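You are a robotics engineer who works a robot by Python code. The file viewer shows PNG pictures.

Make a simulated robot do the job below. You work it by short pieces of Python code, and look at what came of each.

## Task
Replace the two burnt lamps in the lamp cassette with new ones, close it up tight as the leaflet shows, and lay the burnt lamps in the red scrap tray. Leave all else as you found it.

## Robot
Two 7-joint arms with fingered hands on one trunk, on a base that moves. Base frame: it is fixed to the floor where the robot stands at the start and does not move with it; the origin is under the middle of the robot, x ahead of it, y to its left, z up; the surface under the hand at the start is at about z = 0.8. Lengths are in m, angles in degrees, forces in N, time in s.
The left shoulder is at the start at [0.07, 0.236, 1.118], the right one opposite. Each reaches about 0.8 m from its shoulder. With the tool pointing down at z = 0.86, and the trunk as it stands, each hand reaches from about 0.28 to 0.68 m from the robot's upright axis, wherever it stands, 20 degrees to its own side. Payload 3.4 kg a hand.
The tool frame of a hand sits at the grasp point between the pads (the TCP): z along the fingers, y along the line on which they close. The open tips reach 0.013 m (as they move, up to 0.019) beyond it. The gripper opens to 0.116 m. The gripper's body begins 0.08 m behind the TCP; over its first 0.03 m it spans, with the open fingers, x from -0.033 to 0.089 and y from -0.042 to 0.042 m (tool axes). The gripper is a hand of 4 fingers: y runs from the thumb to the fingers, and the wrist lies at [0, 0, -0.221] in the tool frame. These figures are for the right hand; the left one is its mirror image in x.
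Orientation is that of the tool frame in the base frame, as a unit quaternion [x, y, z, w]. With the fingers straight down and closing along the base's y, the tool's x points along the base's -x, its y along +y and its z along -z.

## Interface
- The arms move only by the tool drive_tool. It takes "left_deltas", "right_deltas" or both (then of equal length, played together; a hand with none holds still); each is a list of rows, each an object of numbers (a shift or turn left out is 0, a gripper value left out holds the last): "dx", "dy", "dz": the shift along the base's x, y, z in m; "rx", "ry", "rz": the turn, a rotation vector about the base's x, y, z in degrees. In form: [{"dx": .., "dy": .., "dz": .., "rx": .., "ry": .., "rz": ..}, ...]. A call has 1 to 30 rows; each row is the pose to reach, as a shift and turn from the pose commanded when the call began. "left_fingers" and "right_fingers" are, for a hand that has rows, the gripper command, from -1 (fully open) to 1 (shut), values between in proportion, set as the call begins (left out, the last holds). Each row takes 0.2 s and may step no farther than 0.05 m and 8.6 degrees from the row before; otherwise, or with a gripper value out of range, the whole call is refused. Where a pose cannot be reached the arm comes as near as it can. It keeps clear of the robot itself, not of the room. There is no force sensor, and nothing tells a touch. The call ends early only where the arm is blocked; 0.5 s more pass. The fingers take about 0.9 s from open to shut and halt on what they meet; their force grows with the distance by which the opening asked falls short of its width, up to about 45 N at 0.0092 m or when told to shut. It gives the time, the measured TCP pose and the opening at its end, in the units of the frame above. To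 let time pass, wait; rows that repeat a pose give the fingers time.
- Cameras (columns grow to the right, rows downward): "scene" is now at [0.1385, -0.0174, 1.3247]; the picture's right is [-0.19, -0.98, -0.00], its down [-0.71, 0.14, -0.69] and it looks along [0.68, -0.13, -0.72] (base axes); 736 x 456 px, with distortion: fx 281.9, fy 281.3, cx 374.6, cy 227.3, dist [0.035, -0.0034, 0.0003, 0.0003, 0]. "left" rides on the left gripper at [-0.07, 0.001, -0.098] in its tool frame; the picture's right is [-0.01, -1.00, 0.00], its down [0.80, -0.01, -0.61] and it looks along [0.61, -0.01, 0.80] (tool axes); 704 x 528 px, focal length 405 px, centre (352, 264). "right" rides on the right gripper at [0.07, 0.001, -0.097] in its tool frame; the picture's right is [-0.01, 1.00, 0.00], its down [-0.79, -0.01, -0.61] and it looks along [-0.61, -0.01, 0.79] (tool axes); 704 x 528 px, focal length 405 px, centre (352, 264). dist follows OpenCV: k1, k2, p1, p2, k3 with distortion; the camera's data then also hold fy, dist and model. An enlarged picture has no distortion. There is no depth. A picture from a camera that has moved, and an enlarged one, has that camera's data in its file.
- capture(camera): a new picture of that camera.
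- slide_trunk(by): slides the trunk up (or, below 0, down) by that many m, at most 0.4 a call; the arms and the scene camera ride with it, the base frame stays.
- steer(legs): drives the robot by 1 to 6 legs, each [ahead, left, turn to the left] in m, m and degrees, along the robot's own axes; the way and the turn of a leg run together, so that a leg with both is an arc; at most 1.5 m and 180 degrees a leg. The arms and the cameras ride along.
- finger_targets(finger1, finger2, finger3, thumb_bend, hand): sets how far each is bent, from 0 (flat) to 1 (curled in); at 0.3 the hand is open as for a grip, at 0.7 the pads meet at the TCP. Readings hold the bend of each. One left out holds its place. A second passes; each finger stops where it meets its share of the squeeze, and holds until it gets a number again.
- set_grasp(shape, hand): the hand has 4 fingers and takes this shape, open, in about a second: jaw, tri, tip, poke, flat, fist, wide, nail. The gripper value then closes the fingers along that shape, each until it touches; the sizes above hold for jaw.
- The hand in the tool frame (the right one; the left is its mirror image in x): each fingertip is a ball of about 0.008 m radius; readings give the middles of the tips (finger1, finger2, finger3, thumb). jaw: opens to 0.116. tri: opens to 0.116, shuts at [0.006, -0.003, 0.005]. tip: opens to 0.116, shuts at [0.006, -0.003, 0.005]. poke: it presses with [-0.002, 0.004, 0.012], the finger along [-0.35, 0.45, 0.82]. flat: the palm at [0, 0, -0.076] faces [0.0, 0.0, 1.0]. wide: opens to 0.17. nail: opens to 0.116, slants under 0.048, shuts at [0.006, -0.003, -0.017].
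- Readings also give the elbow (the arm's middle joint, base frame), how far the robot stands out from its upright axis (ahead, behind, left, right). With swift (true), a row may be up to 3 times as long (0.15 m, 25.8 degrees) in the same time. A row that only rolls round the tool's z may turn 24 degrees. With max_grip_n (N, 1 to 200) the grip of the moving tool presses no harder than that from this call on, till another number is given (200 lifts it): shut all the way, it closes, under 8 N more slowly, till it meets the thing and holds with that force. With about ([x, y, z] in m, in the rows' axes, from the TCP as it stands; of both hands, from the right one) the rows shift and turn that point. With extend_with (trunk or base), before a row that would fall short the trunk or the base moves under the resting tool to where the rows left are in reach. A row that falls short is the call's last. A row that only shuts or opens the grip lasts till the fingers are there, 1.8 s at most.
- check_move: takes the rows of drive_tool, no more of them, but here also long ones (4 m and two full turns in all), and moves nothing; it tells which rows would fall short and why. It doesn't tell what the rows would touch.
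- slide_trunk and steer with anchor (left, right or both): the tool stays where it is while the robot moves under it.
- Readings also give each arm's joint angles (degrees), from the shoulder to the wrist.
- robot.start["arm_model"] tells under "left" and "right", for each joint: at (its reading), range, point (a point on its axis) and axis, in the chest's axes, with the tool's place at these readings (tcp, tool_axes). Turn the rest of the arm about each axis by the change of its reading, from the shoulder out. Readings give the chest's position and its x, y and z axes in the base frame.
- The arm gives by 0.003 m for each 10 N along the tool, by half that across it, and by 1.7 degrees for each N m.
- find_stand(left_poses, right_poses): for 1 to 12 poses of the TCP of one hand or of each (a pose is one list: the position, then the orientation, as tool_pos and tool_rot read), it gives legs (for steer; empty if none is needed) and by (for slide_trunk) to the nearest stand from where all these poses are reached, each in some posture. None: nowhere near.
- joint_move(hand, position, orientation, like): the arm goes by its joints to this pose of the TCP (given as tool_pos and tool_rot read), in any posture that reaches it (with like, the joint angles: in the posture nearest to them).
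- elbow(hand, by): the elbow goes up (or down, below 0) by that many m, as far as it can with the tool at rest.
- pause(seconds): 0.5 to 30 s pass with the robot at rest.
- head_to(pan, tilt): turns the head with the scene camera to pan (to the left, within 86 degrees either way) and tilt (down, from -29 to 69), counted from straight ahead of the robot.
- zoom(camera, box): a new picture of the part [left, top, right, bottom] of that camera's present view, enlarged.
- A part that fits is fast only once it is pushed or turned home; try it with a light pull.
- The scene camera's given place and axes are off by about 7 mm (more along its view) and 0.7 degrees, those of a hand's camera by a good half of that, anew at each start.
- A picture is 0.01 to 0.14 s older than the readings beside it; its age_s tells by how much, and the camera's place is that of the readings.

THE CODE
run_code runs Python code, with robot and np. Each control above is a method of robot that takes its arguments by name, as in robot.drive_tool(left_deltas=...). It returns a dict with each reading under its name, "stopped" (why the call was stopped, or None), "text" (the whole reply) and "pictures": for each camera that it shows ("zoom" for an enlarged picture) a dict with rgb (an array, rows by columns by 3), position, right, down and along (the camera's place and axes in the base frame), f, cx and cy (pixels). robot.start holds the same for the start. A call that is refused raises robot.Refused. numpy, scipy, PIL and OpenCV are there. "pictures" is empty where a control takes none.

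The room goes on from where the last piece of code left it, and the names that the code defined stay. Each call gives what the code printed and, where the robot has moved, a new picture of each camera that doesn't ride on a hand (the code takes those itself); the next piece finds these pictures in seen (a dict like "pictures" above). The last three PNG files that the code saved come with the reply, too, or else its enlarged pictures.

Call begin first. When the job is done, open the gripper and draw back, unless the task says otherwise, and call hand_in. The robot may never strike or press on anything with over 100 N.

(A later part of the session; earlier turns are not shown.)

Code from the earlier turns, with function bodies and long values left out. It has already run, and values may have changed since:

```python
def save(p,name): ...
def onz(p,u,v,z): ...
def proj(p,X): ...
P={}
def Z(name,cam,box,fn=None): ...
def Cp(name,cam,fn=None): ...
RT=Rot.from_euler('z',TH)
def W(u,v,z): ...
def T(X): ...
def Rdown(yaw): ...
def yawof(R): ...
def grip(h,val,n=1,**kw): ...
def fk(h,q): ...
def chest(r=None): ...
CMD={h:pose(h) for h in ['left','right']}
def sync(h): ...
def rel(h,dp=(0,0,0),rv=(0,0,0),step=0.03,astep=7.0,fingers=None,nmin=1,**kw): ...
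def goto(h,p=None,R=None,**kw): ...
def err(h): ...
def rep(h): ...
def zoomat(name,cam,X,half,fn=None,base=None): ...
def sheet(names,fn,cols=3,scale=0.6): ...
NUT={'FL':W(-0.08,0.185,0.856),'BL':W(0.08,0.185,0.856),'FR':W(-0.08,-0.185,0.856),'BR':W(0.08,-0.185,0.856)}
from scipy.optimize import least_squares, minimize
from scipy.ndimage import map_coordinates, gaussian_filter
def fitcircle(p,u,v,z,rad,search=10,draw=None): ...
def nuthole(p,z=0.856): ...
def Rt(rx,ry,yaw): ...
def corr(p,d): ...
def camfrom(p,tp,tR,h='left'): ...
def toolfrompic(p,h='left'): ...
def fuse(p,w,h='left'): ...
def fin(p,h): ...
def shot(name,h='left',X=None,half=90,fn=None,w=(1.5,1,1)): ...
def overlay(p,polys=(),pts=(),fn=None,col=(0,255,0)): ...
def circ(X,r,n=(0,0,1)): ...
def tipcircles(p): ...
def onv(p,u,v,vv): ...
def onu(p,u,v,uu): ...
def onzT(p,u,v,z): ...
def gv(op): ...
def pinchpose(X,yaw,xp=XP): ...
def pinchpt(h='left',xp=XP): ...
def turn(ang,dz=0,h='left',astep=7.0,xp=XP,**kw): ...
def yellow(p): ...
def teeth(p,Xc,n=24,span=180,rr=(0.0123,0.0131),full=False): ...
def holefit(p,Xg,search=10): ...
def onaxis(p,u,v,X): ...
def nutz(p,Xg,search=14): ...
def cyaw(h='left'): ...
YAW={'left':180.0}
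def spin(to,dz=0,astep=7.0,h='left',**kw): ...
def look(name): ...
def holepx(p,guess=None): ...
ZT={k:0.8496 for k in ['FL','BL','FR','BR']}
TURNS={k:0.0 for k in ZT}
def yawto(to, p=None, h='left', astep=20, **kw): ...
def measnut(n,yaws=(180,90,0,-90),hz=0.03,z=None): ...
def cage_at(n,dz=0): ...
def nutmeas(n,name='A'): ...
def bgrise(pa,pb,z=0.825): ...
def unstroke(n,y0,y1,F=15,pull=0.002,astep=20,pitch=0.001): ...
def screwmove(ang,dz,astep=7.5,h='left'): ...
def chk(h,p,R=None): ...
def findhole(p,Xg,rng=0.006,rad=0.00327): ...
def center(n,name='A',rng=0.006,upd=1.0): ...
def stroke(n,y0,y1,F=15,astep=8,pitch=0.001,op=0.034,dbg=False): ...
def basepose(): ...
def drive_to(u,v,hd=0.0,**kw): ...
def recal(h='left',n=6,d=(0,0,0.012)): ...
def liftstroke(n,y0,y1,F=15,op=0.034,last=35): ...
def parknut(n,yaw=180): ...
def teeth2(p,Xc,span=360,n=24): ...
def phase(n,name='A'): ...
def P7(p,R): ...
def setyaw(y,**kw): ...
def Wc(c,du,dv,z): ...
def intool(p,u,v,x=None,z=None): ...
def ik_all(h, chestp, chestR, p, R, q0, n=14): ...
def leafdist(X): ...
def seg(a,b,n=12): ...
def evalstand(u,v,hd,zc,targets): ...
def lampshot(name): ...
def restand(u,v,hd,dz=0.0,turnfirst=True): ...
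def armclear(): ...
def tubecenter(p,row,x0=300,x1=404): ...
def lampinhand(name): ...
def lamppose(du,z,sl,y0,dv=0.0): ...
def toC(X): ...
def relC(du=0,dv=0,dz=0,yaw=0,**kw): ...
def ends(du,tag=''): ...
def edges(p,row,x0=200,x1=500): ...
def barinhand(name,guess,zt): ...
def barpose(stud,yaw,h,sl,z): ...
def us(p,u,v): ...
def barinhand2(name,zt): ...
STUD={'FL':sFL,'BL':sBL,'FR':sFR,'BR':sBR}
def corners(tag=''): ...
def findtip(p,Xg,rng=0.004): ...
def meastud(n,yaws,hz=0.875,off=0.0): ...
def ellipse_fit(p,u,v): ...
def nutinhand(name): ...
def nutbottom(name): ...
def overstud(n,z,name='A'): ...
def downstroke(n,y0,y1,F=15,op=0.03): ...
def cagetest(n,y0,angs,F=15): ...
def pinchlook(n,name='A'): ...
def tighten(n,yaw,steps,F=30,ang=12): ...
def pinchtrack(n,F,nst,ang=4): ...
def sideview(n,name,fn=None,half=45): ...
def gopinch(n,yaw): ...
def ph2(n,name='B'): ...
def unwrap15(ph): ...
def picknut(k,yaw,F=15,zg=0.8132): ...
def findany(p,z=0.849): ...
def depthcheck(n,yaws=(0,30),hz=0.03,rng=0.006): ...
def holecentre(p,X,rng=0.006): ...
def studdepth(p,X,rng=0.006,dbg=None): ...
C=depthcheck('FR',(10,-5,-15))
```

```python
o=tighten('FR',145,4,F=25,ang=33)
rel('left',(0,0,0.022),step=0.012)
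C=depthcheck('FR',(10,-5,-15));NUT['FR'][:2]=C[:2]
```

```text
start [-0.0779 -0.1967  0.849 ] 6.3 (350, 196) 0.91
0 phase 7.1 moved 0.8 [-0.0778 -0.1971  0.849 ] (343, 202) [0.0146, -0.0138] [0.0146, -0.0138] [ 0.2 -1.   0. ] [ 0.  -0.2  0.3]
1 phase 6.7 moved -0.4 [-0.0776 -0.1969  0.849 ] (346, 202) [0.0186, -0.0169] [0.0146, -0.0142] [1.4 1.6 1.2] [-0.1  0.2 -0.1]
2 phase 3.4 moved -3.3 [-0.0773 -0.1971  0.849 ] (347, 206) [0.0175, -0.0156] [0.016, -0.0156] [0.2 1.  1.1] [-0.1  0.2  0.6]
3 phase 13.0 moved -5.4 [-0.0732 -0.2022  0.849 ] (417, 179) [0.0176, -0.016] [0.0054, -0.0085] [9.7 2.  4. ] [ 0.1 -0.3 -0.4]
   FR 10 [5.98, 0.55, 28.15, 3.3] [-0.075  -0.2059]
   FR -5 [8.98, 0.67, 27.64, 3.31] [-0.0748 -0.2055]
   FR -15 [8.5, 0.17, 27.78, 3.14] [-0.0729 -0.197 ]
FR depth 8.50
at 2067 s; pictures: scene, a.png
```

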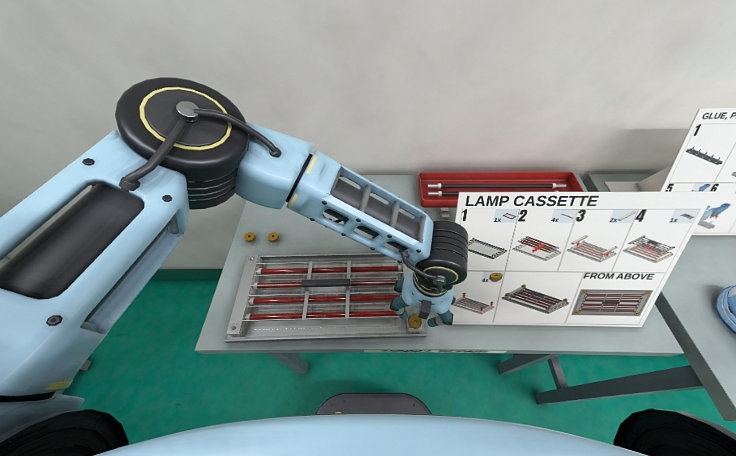

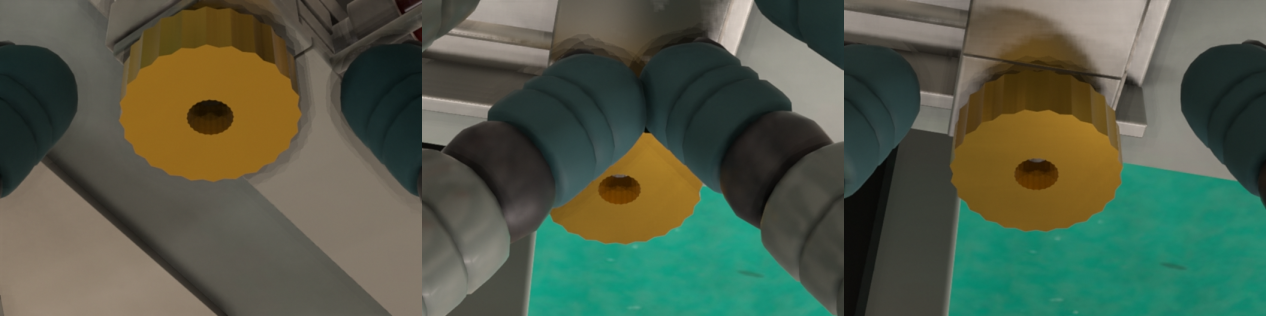

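```python
goto('left',np.r_[CMD['left'][0][:2],0.885]);yawto(10)
p=Cp('v','left');fin(p,'left');save(p,'v.png')
NUT['FR'][:2]=W(-0.087,-0.196,0)[:2]
Y,nm=measnut('FR',(10,50,95,140));NUT['FR']=Y.copy()
C=depthcheck('FR',(10,-5,-15))
sheet(nm+['d0','d1'],'a.png')
```

```text
10 [-0.0887 -0.1968  0.849 ] 3.37 0.86
   50 [-0.0884 -0.1968  0.849 ] 3.36 0.92
   95 [-0.0883 -0.1964  0.849 ] 3.39 0.78
   140 [-0.0883 -0.1964  0.849 ] 3.43 0.8
FR [-0.0884 -0.1966  0.8492] [0.0003, 0.0002, 0.0002, 0.0002]
   FR 10 [4.68, 3.45, 27.74, 3.3] [-0.0887 -0.1975]
   FR -5 [4.66, 5.68, 27.55, 3.3] [-0.0887 -0.1968]
   FR -15 [4.64, 6.39, 27.67, 3.3] [-0.0885 -0.1968]
FR depth 4.66
at 2079 s; pictures: scene, v.png, a.png
```

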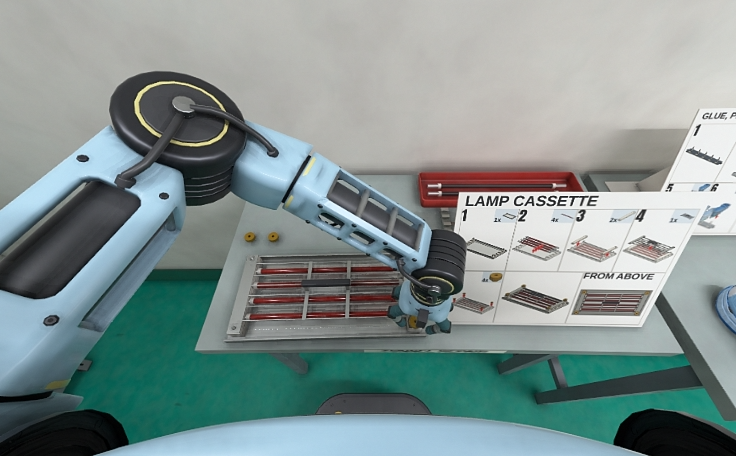

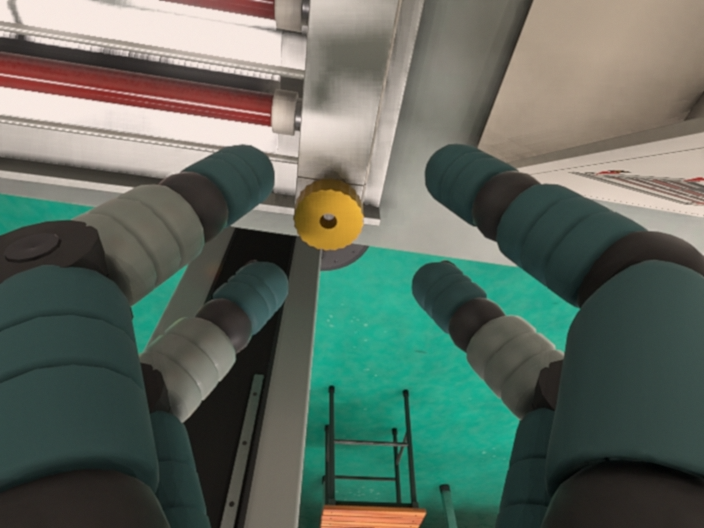

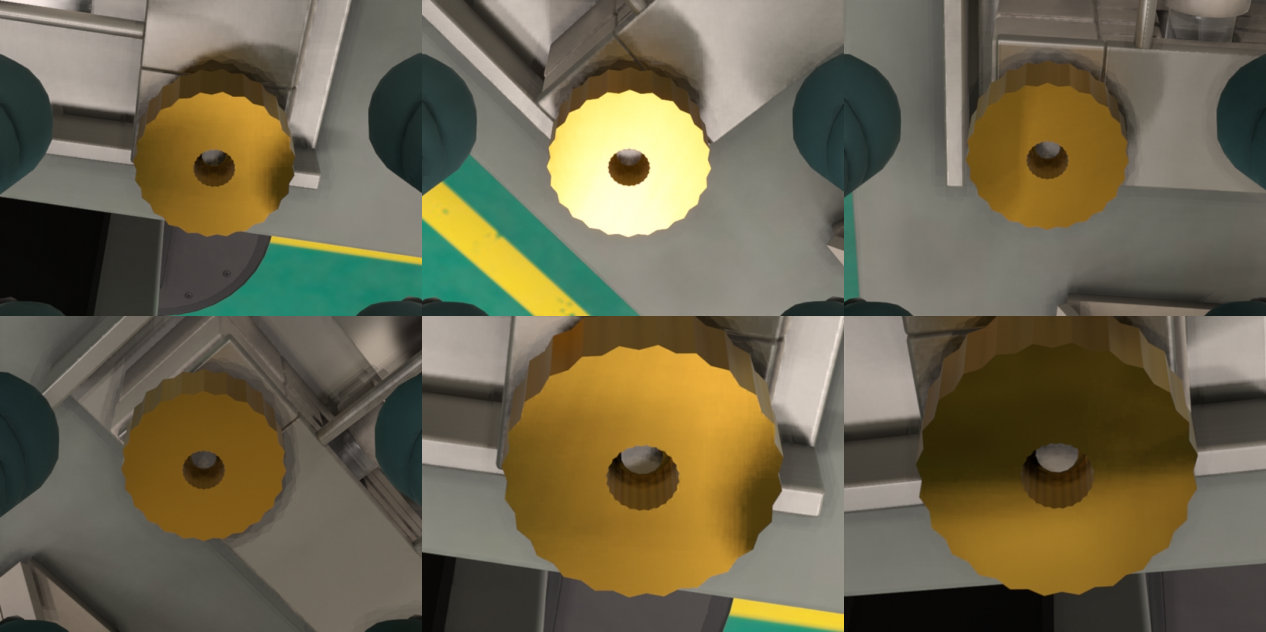

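```python
goto('left',np.r_[CMD['left'][0][:2],0.91]);yawto(90)
goto('left',W(0.0,0.05,0.92))
r=drive_to(-0.45,-0.02,0)
recal(n=6);YAW['left']=90;goto('left',None,Rdown(90))
goto('left',W(0.065,0.178,0.905));goto('left',W(0.065,0.178,0.875))
recal(n=8);goto('left',W(0.065,0.178,0.875),Rdown(90))
p=Cp('v','left');fin(p,'left');save(overlay(p,[circ(W(0.065,0.178,0.8445),0.003)]),'v.png') if False else save(p,'v.png')
print(proj(p,W(0.065,0.178,0.8445)))
```

```text
base (array([-0.4497, -0.0183]), 0.09999999999999964) None
recal [-0.4 -2.   0.9] [-0.2   0.12 -0.2 ] [0.8 0.7 0.5]
recal [-0.5  0.4  0.4] [-0.21  0.1   0.01] [0.7 0.6 0.6]
[[349.4658 194.698 ]]
at 2101 s; pictures: scene, v.png
```

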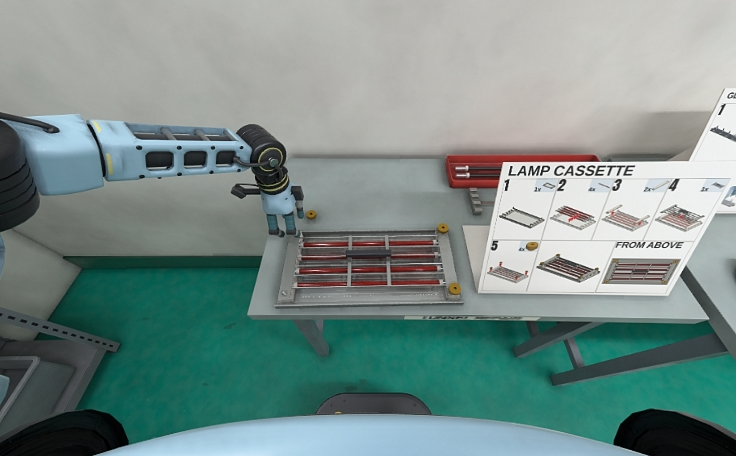

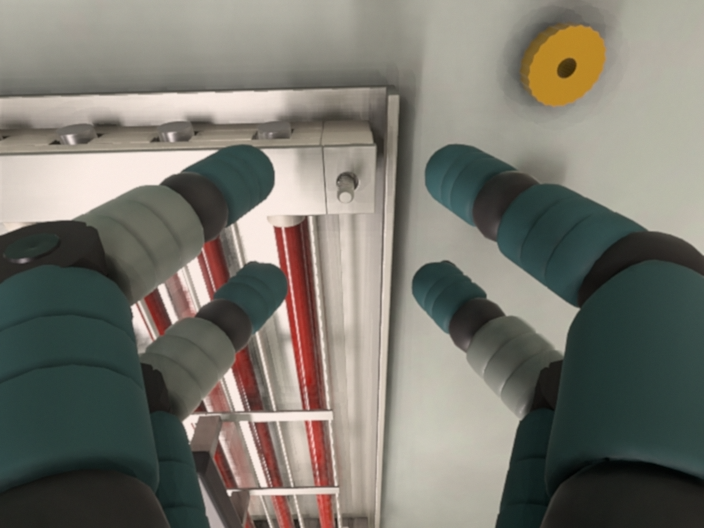

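```python
STUD['BL'][:2]=onzT(P['v'],345,198,0.8445)[:2];print(STUD['BL'])
Y,imgs=meastud('BL',(90,20,-50,140,200))
STUD['BL'][:2]=T(Y)[:2];NUT['BL']=np.r_[Y[:2],0.8535]
from PIL import Image
Image.fromarray(np.hstack([np.asarray(Image.fromarray(i).resize((352,264))) for i in imgs[:4]])).save('a.png')
```

```text
[0.0635 0.1768 0.    ]
   90 [0.0637 0.1764 0.844 ] 1.95 0.69
   20 [0.0631 0.1766 0.844 ] 1.99 0.68
   -50 [0.0632 0.1772 0.844 ] 1.99 0.64
   140 [0.0638 0.1766 0.844 ] 2.01 0.6
   200 [0.0637 0.1771 0.844 ] 1.99 0.52
BL [0.0635 0.1768 0.8447] [0.0002, 0.0001, 0.0, 0.0, 0.0002]
at 2109 s; pictures: scene, a.png
```

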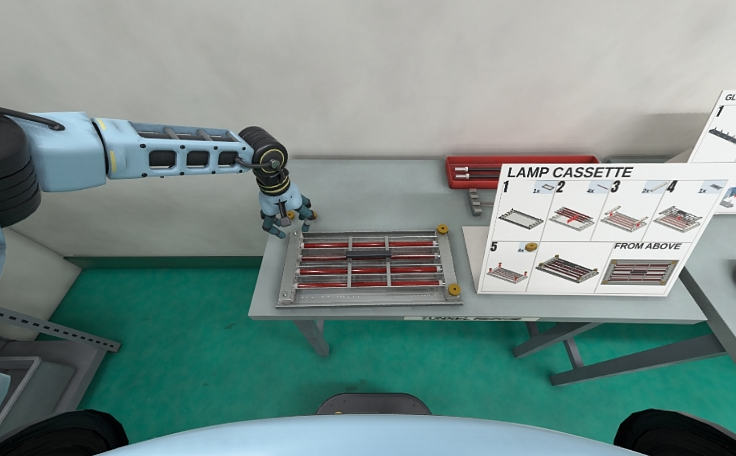

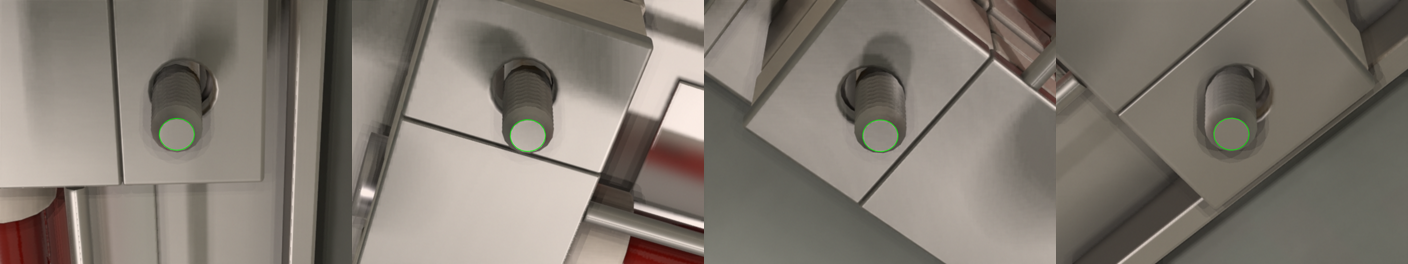

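```python
picknut('BL',180)
goto('left',np.r_[NUT['BL'][:2],0.90],step=0.035)
goto('left',np.r_[NUT['BL'][:2],0.867],step=0.015)
b,zt,tilt=nutbottom('D');print(b,zt,tilt,err('left'))
tp,tR=P['D']['fused'];print('tcp',T(tp),'bottom',T(tp+tR.apply([b[0],b[1],zt+0.016])),'stud',T(NUT['BL']))
sheet(['A','B','C','D'],'a.png')
```

```text
nut at [0.1392 0.1494 0.816 ] 0.77
A px 348 224 top mm [ 0.3 -0.4] tilt deg [-0.2  0.6] bottom mm [ 0.2 -0.2] r 3.27 tips [0.022, 0.0218, -0.0212, -0.0219]
B px 353 224 top mm [ 0.4 -0.8] tilt deg [-0.7  0.1] bottom mm [ 0.2 -0.8] r 3.30 tips [0.0027, 0.0031, -0.0029, -0.0038]
C px 332 216 top mm [-0.5  0.8] tilt deg [-0.7 -5.6] bottom mm [-0.7 -0.8] r 3.24 tips [0.0027, 0.0058, -0.001, -0.0029]
D px 309 216 top mm [-0.5  2.4] tilt deg [  2.3 -11.5] bottom mm [ 0.1 -0.8] r 3.14 tips [0.0045, 0.0058, -0.001, -0.0009]
[ 0.0004 -0.0008] -0.0007768763922740424 [ 0.0393 -0.2002] (array([-0.4362, -0.4171, -0.2   ]), array([ 0.2562,  0.324 , -0.0106]))
tcp [0.0633 0.177  0.8666] bottom [0.0637 0.1779 0.8514] stud [0.0635 0.1768 0.8535]
at 2125 s; pictures: scene, a.png
```

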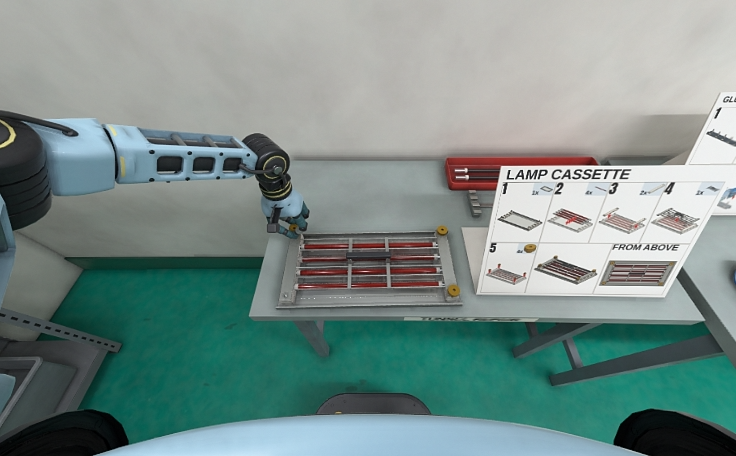

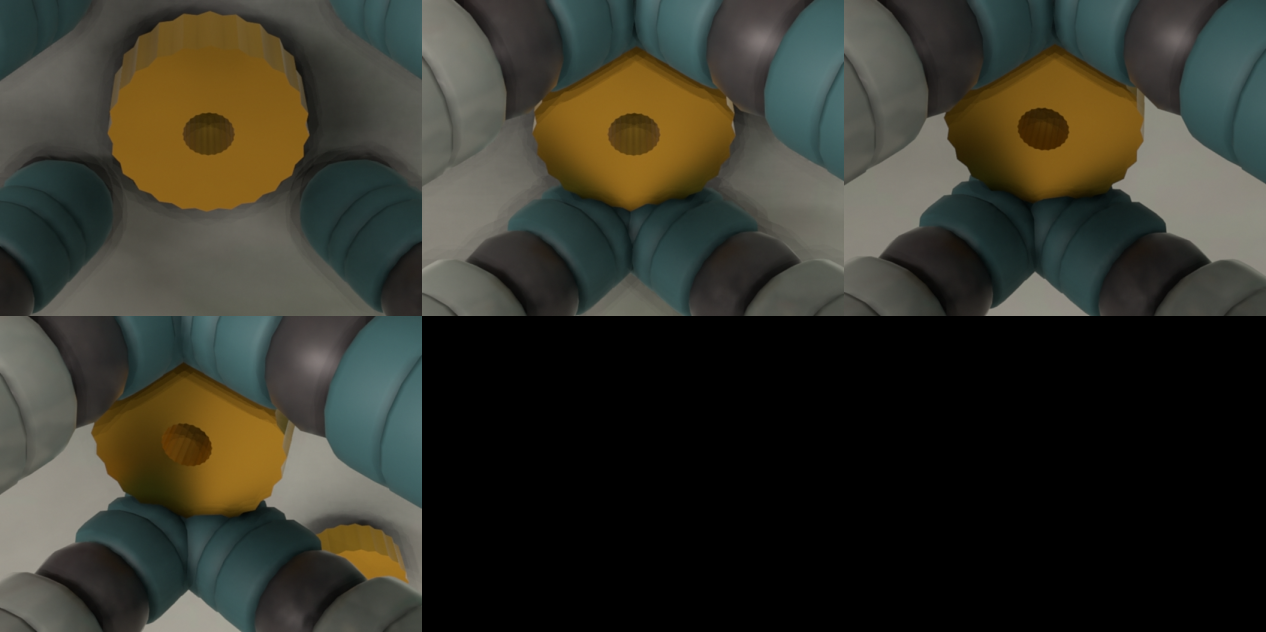

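```python
b,zt,tilt=nutbottom('A');R=CMD['left'][1]
def lowstep(n,z,w,nm):
    global b,zt,tilt
    off=R.apply([b[0],b[1],0])*w
    goto('left',np.r_[(NUT[n]-off)[:2],z],step=0.003)
    b,zt,tilt=nutbottom(nm);tp,tR=P[nm]['fused'];print('   tcp',T(tp),'bottom',T(tp+tR.apply([b[0],b[1],zt+0.016])),'zt %.1f'%(zt*1000))
lowstep('BL',0.862,1.0,'B')
lowstep('BL',0.859,0.8,'C')
sheet(['A','B','C'],'a.png')
```

```text
A px 307 218 top mm [-0.5  2.4] tilt deg [  0.5 -11.1] bottom mm [-0.4 -0.7] r 3.20 tips [0.0045, 0.0058, -0.001, -0.0009]
B px 308 218 top mm [-0.5  2.4] tilt deg [  0.2 -11.5] bottom mm [-0.4 -0.8] r 3.23 tips [0.0045, 0.0058, -0.001, -0.0009]
   tcp [0.0635 0.1763 0.8616] bottom [0.0635 0.1771 0.8461] zt -0.5
C px 308 218 top mm [-0.5  2.4] tilt deg [  0.3 -12.2] bottom mm [-0.4 -1. ] r 3.23 tips [0.0045, 0.0058, -0.001, -0.0009]
   tcp [0.0637 0.1758 0.8588] bottom [0.0637 0.1768 0.8433] zt -0.5
at 2127 s; pictures: scene, a.png
```

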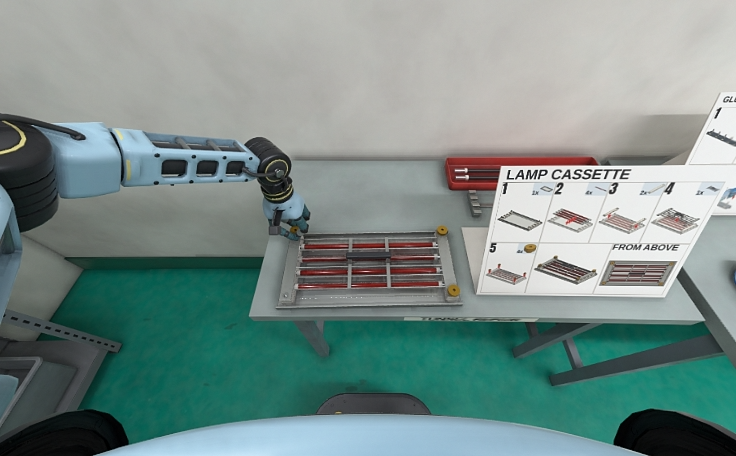

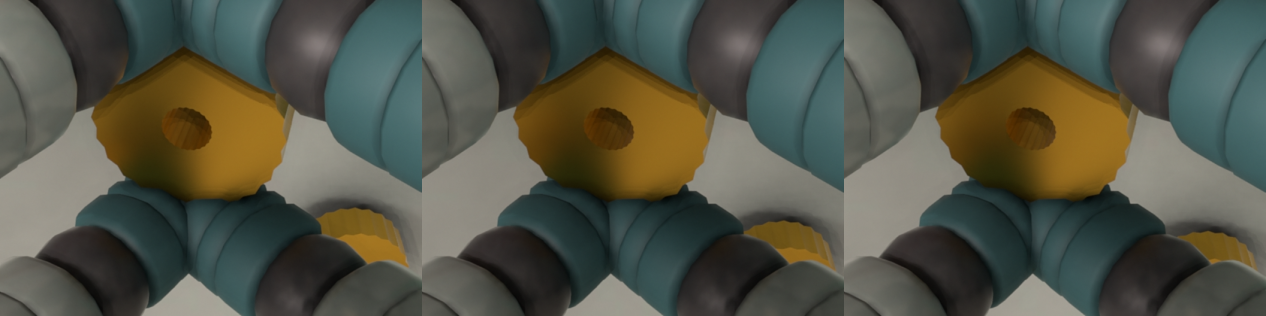

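```python
def lowto(n,z,dv,nm,du=0):
    global b,zt,tilt
    goto('left',np.r_[(NUT[n]+RT.apply([du,dv,0]))[:2],z],step=0.002)
    b,zt,tilt=nutbottom(nm);tp,tR=P[nm]['fused'];print('   tcp',T(tp),'bottom',T(tp+tR.apply([b[0],b[1],zt+0.016])),'zt %.1f'%(zt*1000))
lowto('BL',0.8572,0.0003,'A')
lowto('BL',0.8555,0.0013,'B')
sheet(['A','B'],'a.png')
```

```text
A px 311 216 top mm [-0.5  2.4] tilt deg [  0.1 -11.6] bottom mm [-0.5 -0.9] r 3.22 tips [0.0045, 0.0058, -0.001, -0.0009]
   tcp [0.0635 0.1767 0.8573] bottom [0.0635 0.1776 0.8418] zt -0.5
B px 314 216 top mm [-0.5  2.2] tilt deg [-0.8 -8.6] bottom mm [-0.7 -0.2] r 3.25 tips [0.0045, 0.0058, -0.001, -0.0009]
   tcp [0.064  0.1781 0.8556] bottom [0.0638 0.1783 0.8401] zt -0.5
at 2128 s; pictures: scene, a.png
```

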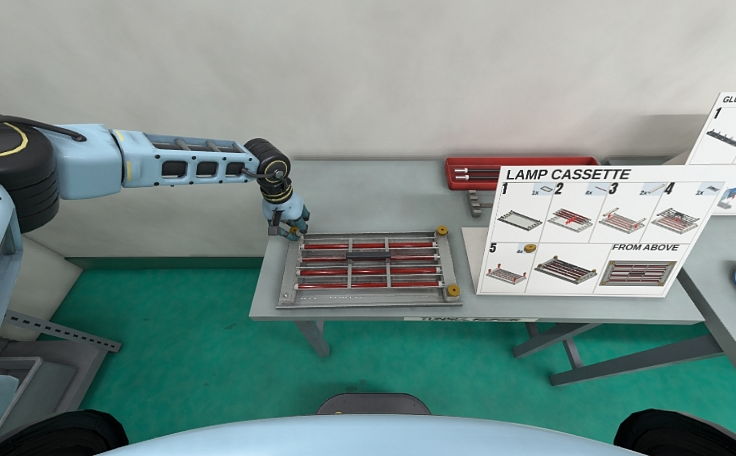

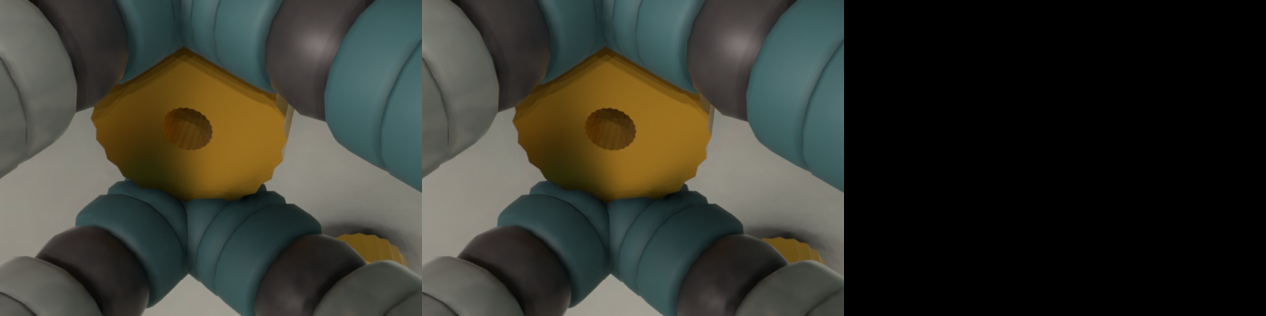

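```python
lowto('BL',0.8545,0.0022,'A')
lowto('BL',0.8530,0.0022,'B')
sheet(['A','B'],'a.png')
```

```text
A px 317 216 top mm [-0.5  2. ] tilt deg [-0.8 -2.9] bottom mm [-0.7  1.2] r 3.25 tips [0.0045, 0.0058, -0.001, -0.0009]
   tcp [0.0638 0.1789 0.855 ] bottom [0.0636 0.1777 0.8394] zt -0.4
B px 323 215 top mm [-0.5  1.5] tilt deg [-0.4  0.7] bottom mm [-0.6  1.7] r 3.25 tips [0.0045, 0.0058, -0.001, -0.0009]
   tcp [0.0634 0.1788 0.8527] bottom [0.0633 0.1771 0.8372] zt -0.5
at 2130 s; pictures: scene, a.png
```

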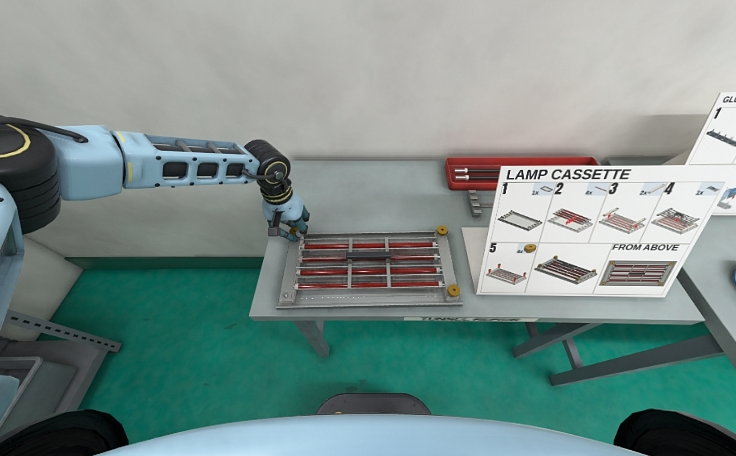

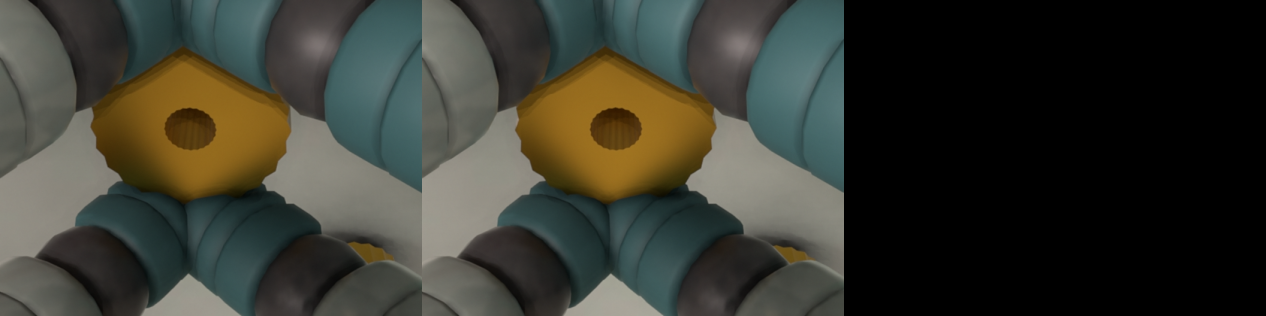

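```python
lowto('BL',0.8523,0.0005,'A')
screwmove(-135,-0.0008)
b,zt,tilt=nutbottom('B');tp,tR=P['B']['fused'];print('   tcp',T(tp),'zt %.1f'%(zt*1000),'top z %.4f'%(tp[2]-zt))
screwmove(-135,-0.0005)
b,zt,tilt=nutbottom('C');tp,tR=P['C']['fused'];print('   tcp',T(tp),'zt %.1f'%(zt*1000),'top z %.4f'%(tp[2]-zt))
grip('left',gv(0.03))
ZT['BL']=0.8527;TURNS['BL']=-270
print(center('BL','D'))
sheet(['A','B','C','D'],'a.png')
```

```text
A px 324 216 top mm [-0.4  1.4] tilt deg [-0.   0.3] bottom mm [-0.4  1.5] r 3.25 tips [0.0045, 0.0058, -0.001, -0.0009]
   tcp [0.0634 0.178  0.8523] bottom [0.0633 0.1765 0.8369] zt -0.6
B px 334 219 top mm [-0.2  0.7] tilt deg [-1.1  0.2] bottom mm [-0.5  0.8] r 3.21 tips [0.0045, 0.0058, -0.001, -0.0009]
   tcp [0.0635 0.1761 0.8519] zt -0.7 top z 0.8526
C px 336 218 top mm [-0.2  0.5] tilt deg [-0.4  0.7] bottom mm [-0.3  0.7] r 3.28 tips [0.0045, 0.0058, -0.001, -0.0009]
   tcp [0.0623 0.177  0.8517] zt -0.9 top z 0.8526
(array([0.6364, 0.0962, 0.8527]), array([0.0389, 0.0808]), np.float64(0.8528652266995947), (346, 218))
at 2139 s; pictures: scene, a.png
```

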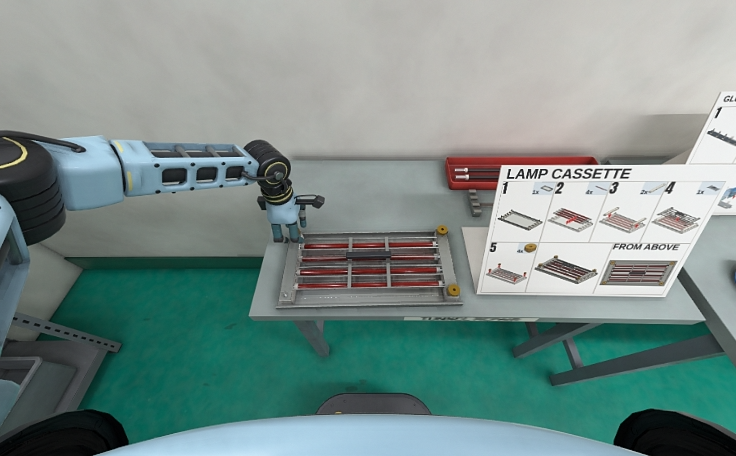

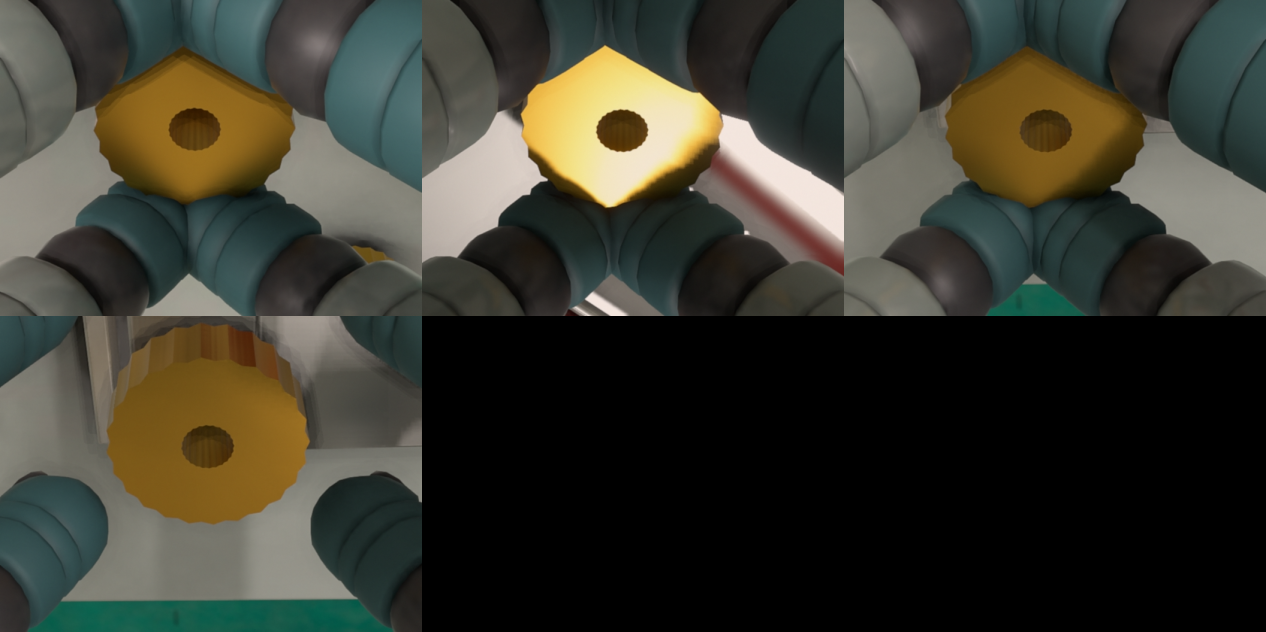

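```python
for i in range(2): downstroke('BL',200,-100)
goto('left',cage_at('BL',0.025),step=0.02)
def depthcheck(n,yaws=(0,30),hz=0.03,rng=0.006,z=0.849):
    out=[];X=np.r_[NUT[n][:2],z];Cs=[]
    goto('left',np.r_[CMD['left'][0][:2],max(CMD['left'][0][2],X[2]+hz)],step=0.012)
    for i,y in enumerate(yaws):
        yawto(y,X+[0,0,hz]);p=shot('d%d'%i,X=X,half=58);d=studdepth(p,X,rng);C=holecentre(p,X,rng)[0];Cs.append(C);out.append(d[0]);print('  ',n,y,[float(x) for x in d],T(C)[:2])
    print(n,'depth %.2f'%np.median(out));return np.mean(Cs,0),float(np.median(out))
C,d=depthcheck('BL',(-10,5,20),z=ZT['BL'])
sheet(['d0','d1','d2'],'a.png')
```

```text
BL turns -1.58 zexp 0.8519 before [-0.1  0. ] (346, 215) after [-0.   0.5] (350, 233) s 0.82 q7 -144.1 t 2157.2
   phase (5.4, 0.204)
BL turns -2.42 zexp 0.8512 before [0.  0.7] (357, 225) after [-0.3  0.5] (350, 233) s 0.83 q7 -144.0 t 2174.9
   phase (4.6, 0.207)
   BL -10 [6.72, 2.5, 27.33, 3.3] [0.0639 0.1763]
   BL 5 [6.7, 2.94, 27.19, 3.3] [0.0634 0.1763]
   BL 20 [6.66, 3.38, 27.32, 3.32] [0.0633 0.176 ]
BL depth 6.70
at 2181 s; pictures: scene, a.png
```

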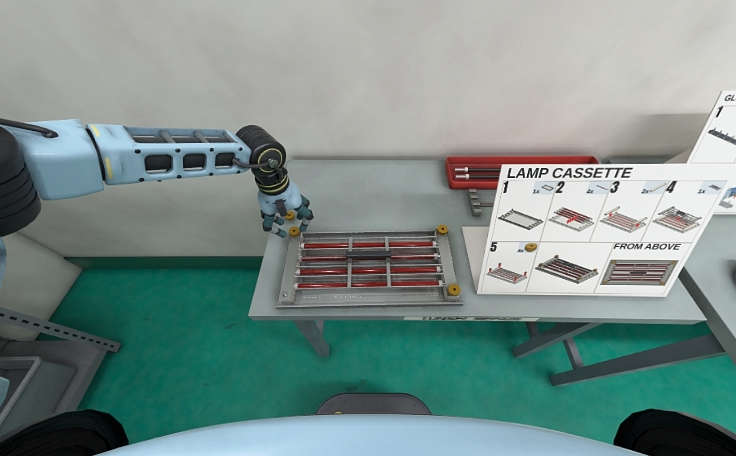

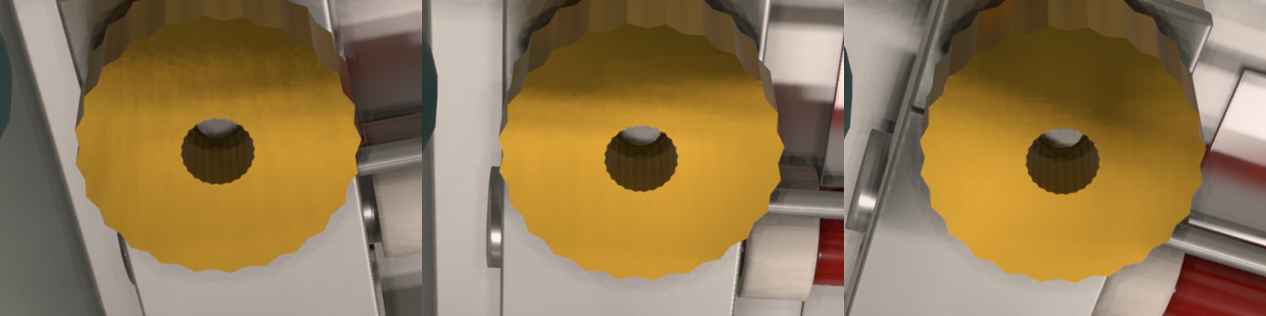

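```python
downstroke('BL',200,-100)
goto('left',cage_at('BL',0.025),step=0.02)
C,d=depthcheck('BL',(-10,10),z=ZT['BL'])
ang=min(300,(d-5.25)*360);print(ang)
downstroke('BL',200,200-ang)
goto('left',cage_at('BL',0.025),step=0.02)
C,d=depthcheck('BL',(10,-10),z=0.8495)
sheet(['d0','d1'],'a.png')
```

```text
BL turns -3.25 zexp 0.8504 before [-0.1  0.6] (353, 223) after [0.7 0.1] (334, 223) s 0.83 q7 -144.3 t 2197.9
   phase (6.2, 0.211)
   BL -10 [6.18, 3.23, 27.56, 3.32] [0.0631 0.1765]
   BL 10 [6.18, 4.03, 27.43, 3.33] [0.063  0.1759]
BL depth 6.18
300
BL turns -4.08 zexp 0.8497 before [1.1 0.1] (346, 236) after [-0.4 -1.8] (341, 200) s 0.80 q7 -144.8 t 2218.7
   phase (4.3, 0.201)
   BL 10 [4.88, 6.37, 28.0, 3.33] [0.0634 0.1749]
   BL -10 [4.92, 5.69, 27.6, 3.32] [0.0634 0.1747]
BL depth 4.90
at 2224 s; pictures: scene, a.png
```

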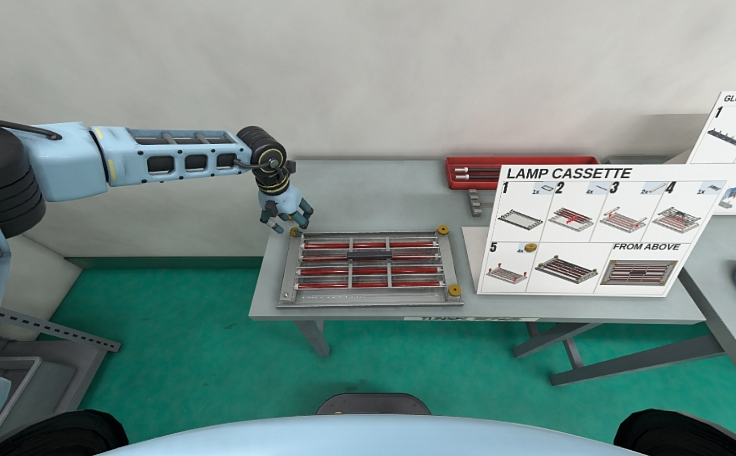

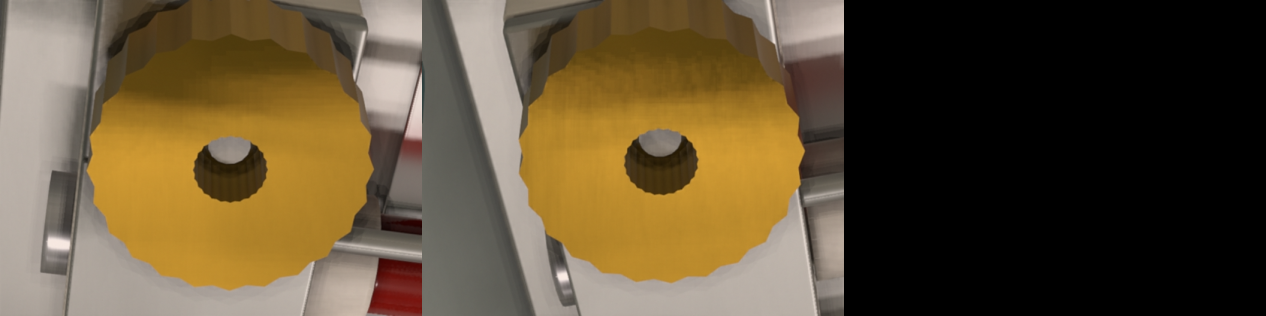

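```python
NUT['BL'][:2]=C[:2]+RT.apply([0,0.0004,0])[:2];ZT['BL']=0.849
o=tighten('BL',150,4,F=25,ang=24)
rel('left',(0,0,0.022),step=0.012)
C,d=depthcheck('BL',(10,-5,-15))
```

```text
start [0.0641 0.1755 0.849 ] 4.4 (362, 205) 0.9
0 phase 6.5 moved -12.9 [0.0653 0.1746 0.849 ] (352, 216) [0.0141, -0.0136] [0.0133, -0.0136] [ 0.4  0.2 -0.5] [ 0.2 -0.4  0. ]
1 phase 14.1 moved -7.4 [0.0645 0.1744 0.849 ] (343, 211) [0.0165, -0.0105] [0.0165, -0.0105] [ 0.4 -0.3 -1.4] [-0.1 -0.2  0.6]
2 phase 5.3 moved -8.8 [0.0646 0.1748 0.849 ] (341, 214) [0.0156, -0.0124] [0.0141, -0.0124] [0.2 0.1 0.1] [ 0.1 -0.1 -0.1]
3 phase 11.3 moved -9.0 [0.0636 0.1732 0.849 ] (342, 240) [0.0132, -0.0135] [0.0154, -0.012] [-0.   0.6  0.6] [-0.4  0.2  0.2]
   BL 10 [4.74, 5.93, 27.49, 3.32] [0.0634 0.1752]
   BL -5 [4.76, 5.8, 27.97, 3.31] [0.0631 0.1747]
   BL -15 [4.72, 5.94, 28.04, 3.32] [0.0633 0.1752]
BL depth 4.74
at 2264 s; pictures: scene, a.png
```

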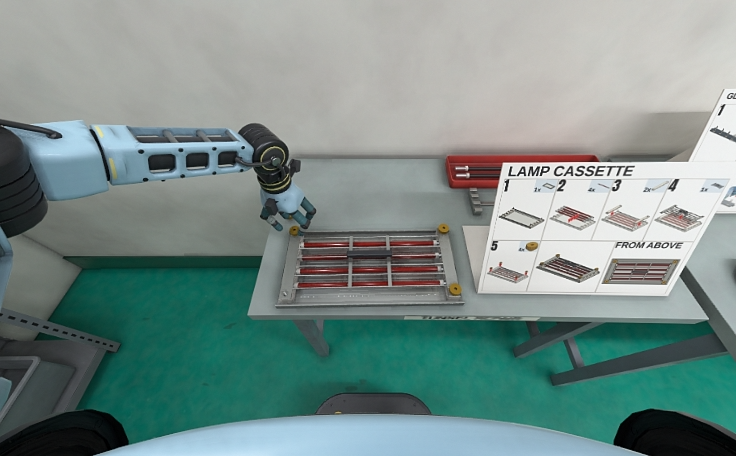

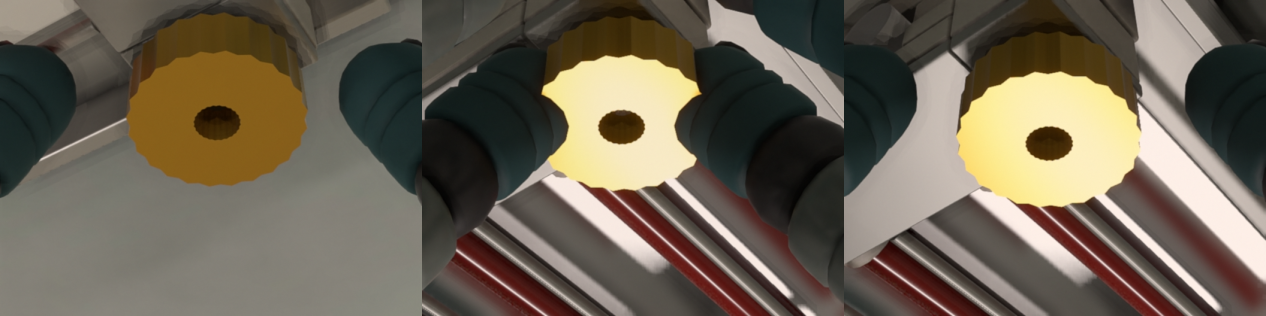

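```python
NUT['BL'][:2]=C[:2]
o=tighten('BL',150,4,F=25,ang=22)
rel('left',(0,0,0.022),step=0.012)
C,d=depthcheck('BL',(10,-5,-15))
```

```text
start [0.0646 0.1749 0.849 ] 11.3 (359, 218) 0.91
0 phase 12.0 moved 0.7 [0.0646 0.175  0.849 ] (346, 209) [0.0131, -0.0127] [0.0131, -0.0127] [ 0.2 -0.3  0.6] [ 0.1 -0.1  0.2]
1 phase 0.5 moved -11.5 [0.0646 0.1747 0.849 ] (349, 207) [0.0139, -0.0131] [0.0139, -0.0131] [ 0.8 -0.4 -0.2] [ 0.4 -0.1  0.8]
2 phase 12.9 moved -2.6 [0.0646 0.175  0.849 ] (345, 204) [0.014, -0.0128] [0.0131, -0.0128] [-0.2  0.6  0.8] [ 0.1 -0.2  0.1]
3 phase 5.0 moved -7.9 [0.0641 0.1749 0.849 ] (337, 209) [0.0131, -0.0138] [0.0141, -0.0123] [ 0.7 -1.1  0.6] [-0.2 -0.1  0.3]
   BL 10 [4.6, 5.8, 27.79, 3.31] [0.0634 0.1751]
   BL -5 [4.64, 5.94, 27.74, 3.32] [0.0633 0.1754]
   BL -15 [4.62, 6.24, 27.86, 3.34] [0.0633 0.1753]
BL depth 4.62
at 2305 s; pictures: scene, a.png
```

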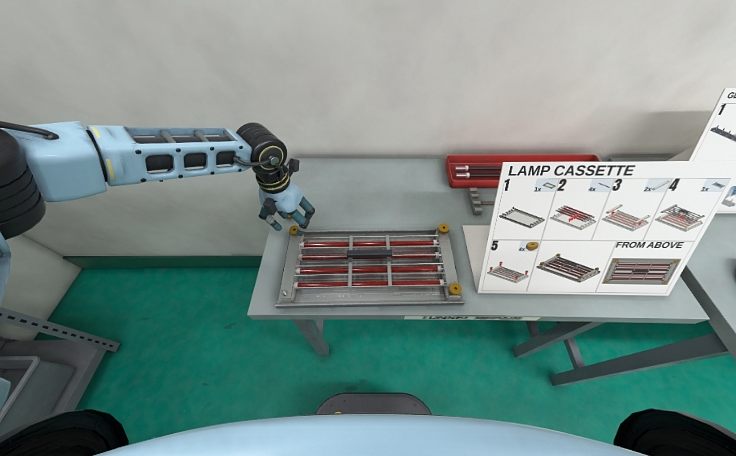

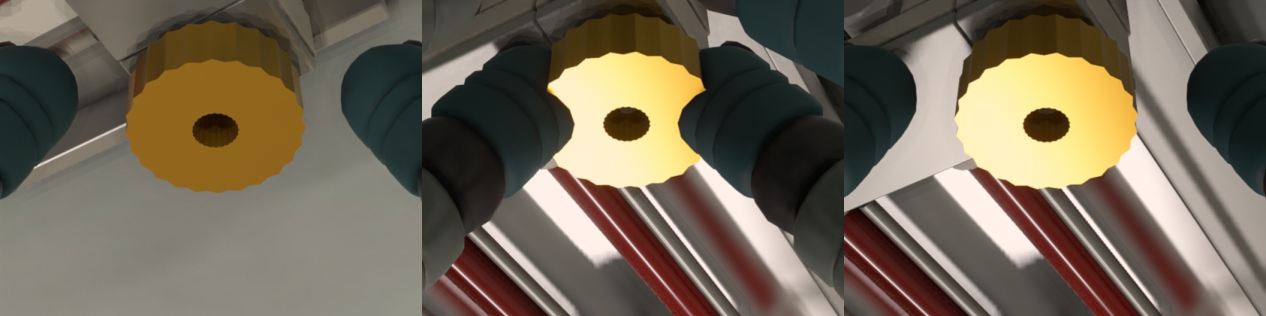

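```python
NUT['BL'][:2]=C[:2]
o=tighten('BL',140,4,F=25,ang=18)
rel('left',(0,0,0.022),step=0.012)
C,d=depthcheck('BL',(10,-5,-15))
```

```text
start [0.0644 0.1752 0.849 ] 5.2 (346, 213) 0.9
0 phase 9.9 moved -10.3 [0.0724 0.1703 0.849 ] (390, 277) [0.0151, -0.008] [0.013, 0.0013] [-3.4  7.3  0.4] [ 0.3 -0.1  0.2]
1 phase 3.4 moved -6.5 [0.0691 0.1708 0.849 ] (334, 207) [0.0105, -0.0127] [0.0047, -0.002] [-3.1  5.4 -1.4] [ 0.4 -0.1  0.5]
2 phase 3.3 moved -0.1 [0.0625 0.1791 0.849 ] (252, 155) [0.0042, -0.0048] [-0.0029, -0.0055] [ 0.5  2.4 -3.4] [ 0.2 -0.  -0.2]
3 phase 5.2 moved 1.9 [0.0697 0.1769 0.849 ] (431, 203) [0.0033, -0.0067] [0.0012, -0.0055] [ 0.4  0.3 -1.9] [ 0.2 -0.  -0.1]
   BL 10 [8.2, 1.18, 26.17, 3.02] [0.0746 0.1732]
   BL -5 [8.64, 0.29, 30.39, 3.27] [0.0624 0.1727]
   BL -15 [2.0, 0.03, 27.01, 3.38] [0.0698 0.1716]
BL depth 8.20
at 2347 s; pictures: scene, a.png
```

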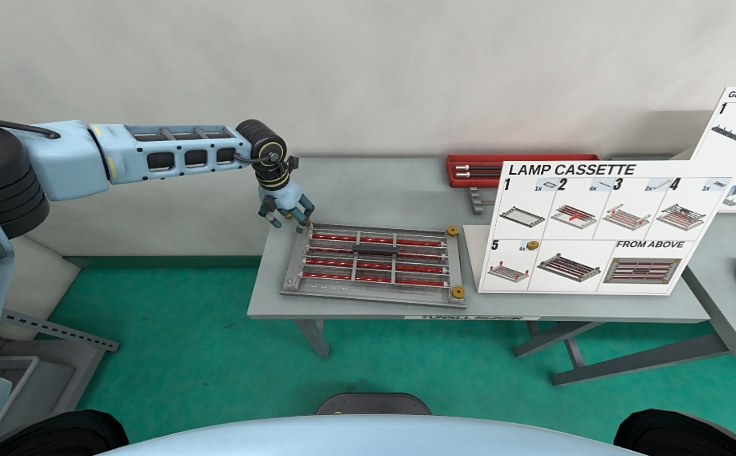

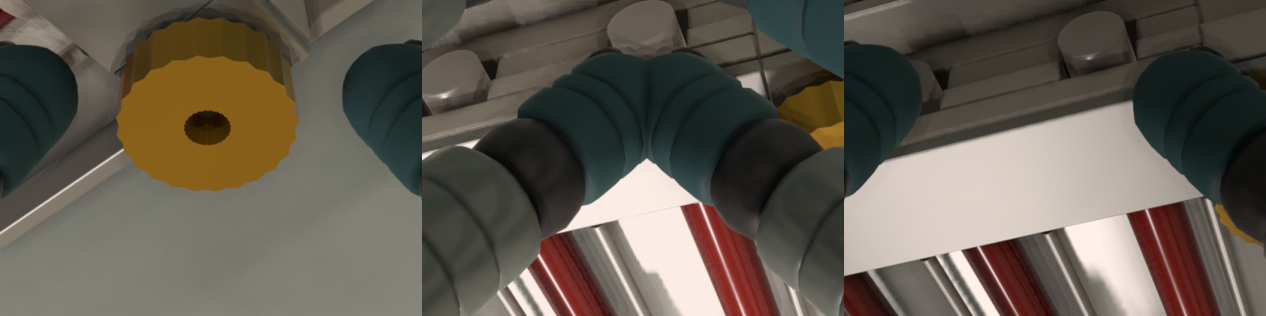

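```python
goto('left',np.r_[CMD['left'][0][:2],0.91]);yawto(90)
goto('left',W(0.09,0.165,0.91))
p=Cp('v','left');fin(p,'left');save(p,'v.png')
s=Z('sc','scene',[250,150,520,325]);save(s,'s.png')
```

```text
at 2350 s; pictures: scene, v.png, s.png
```

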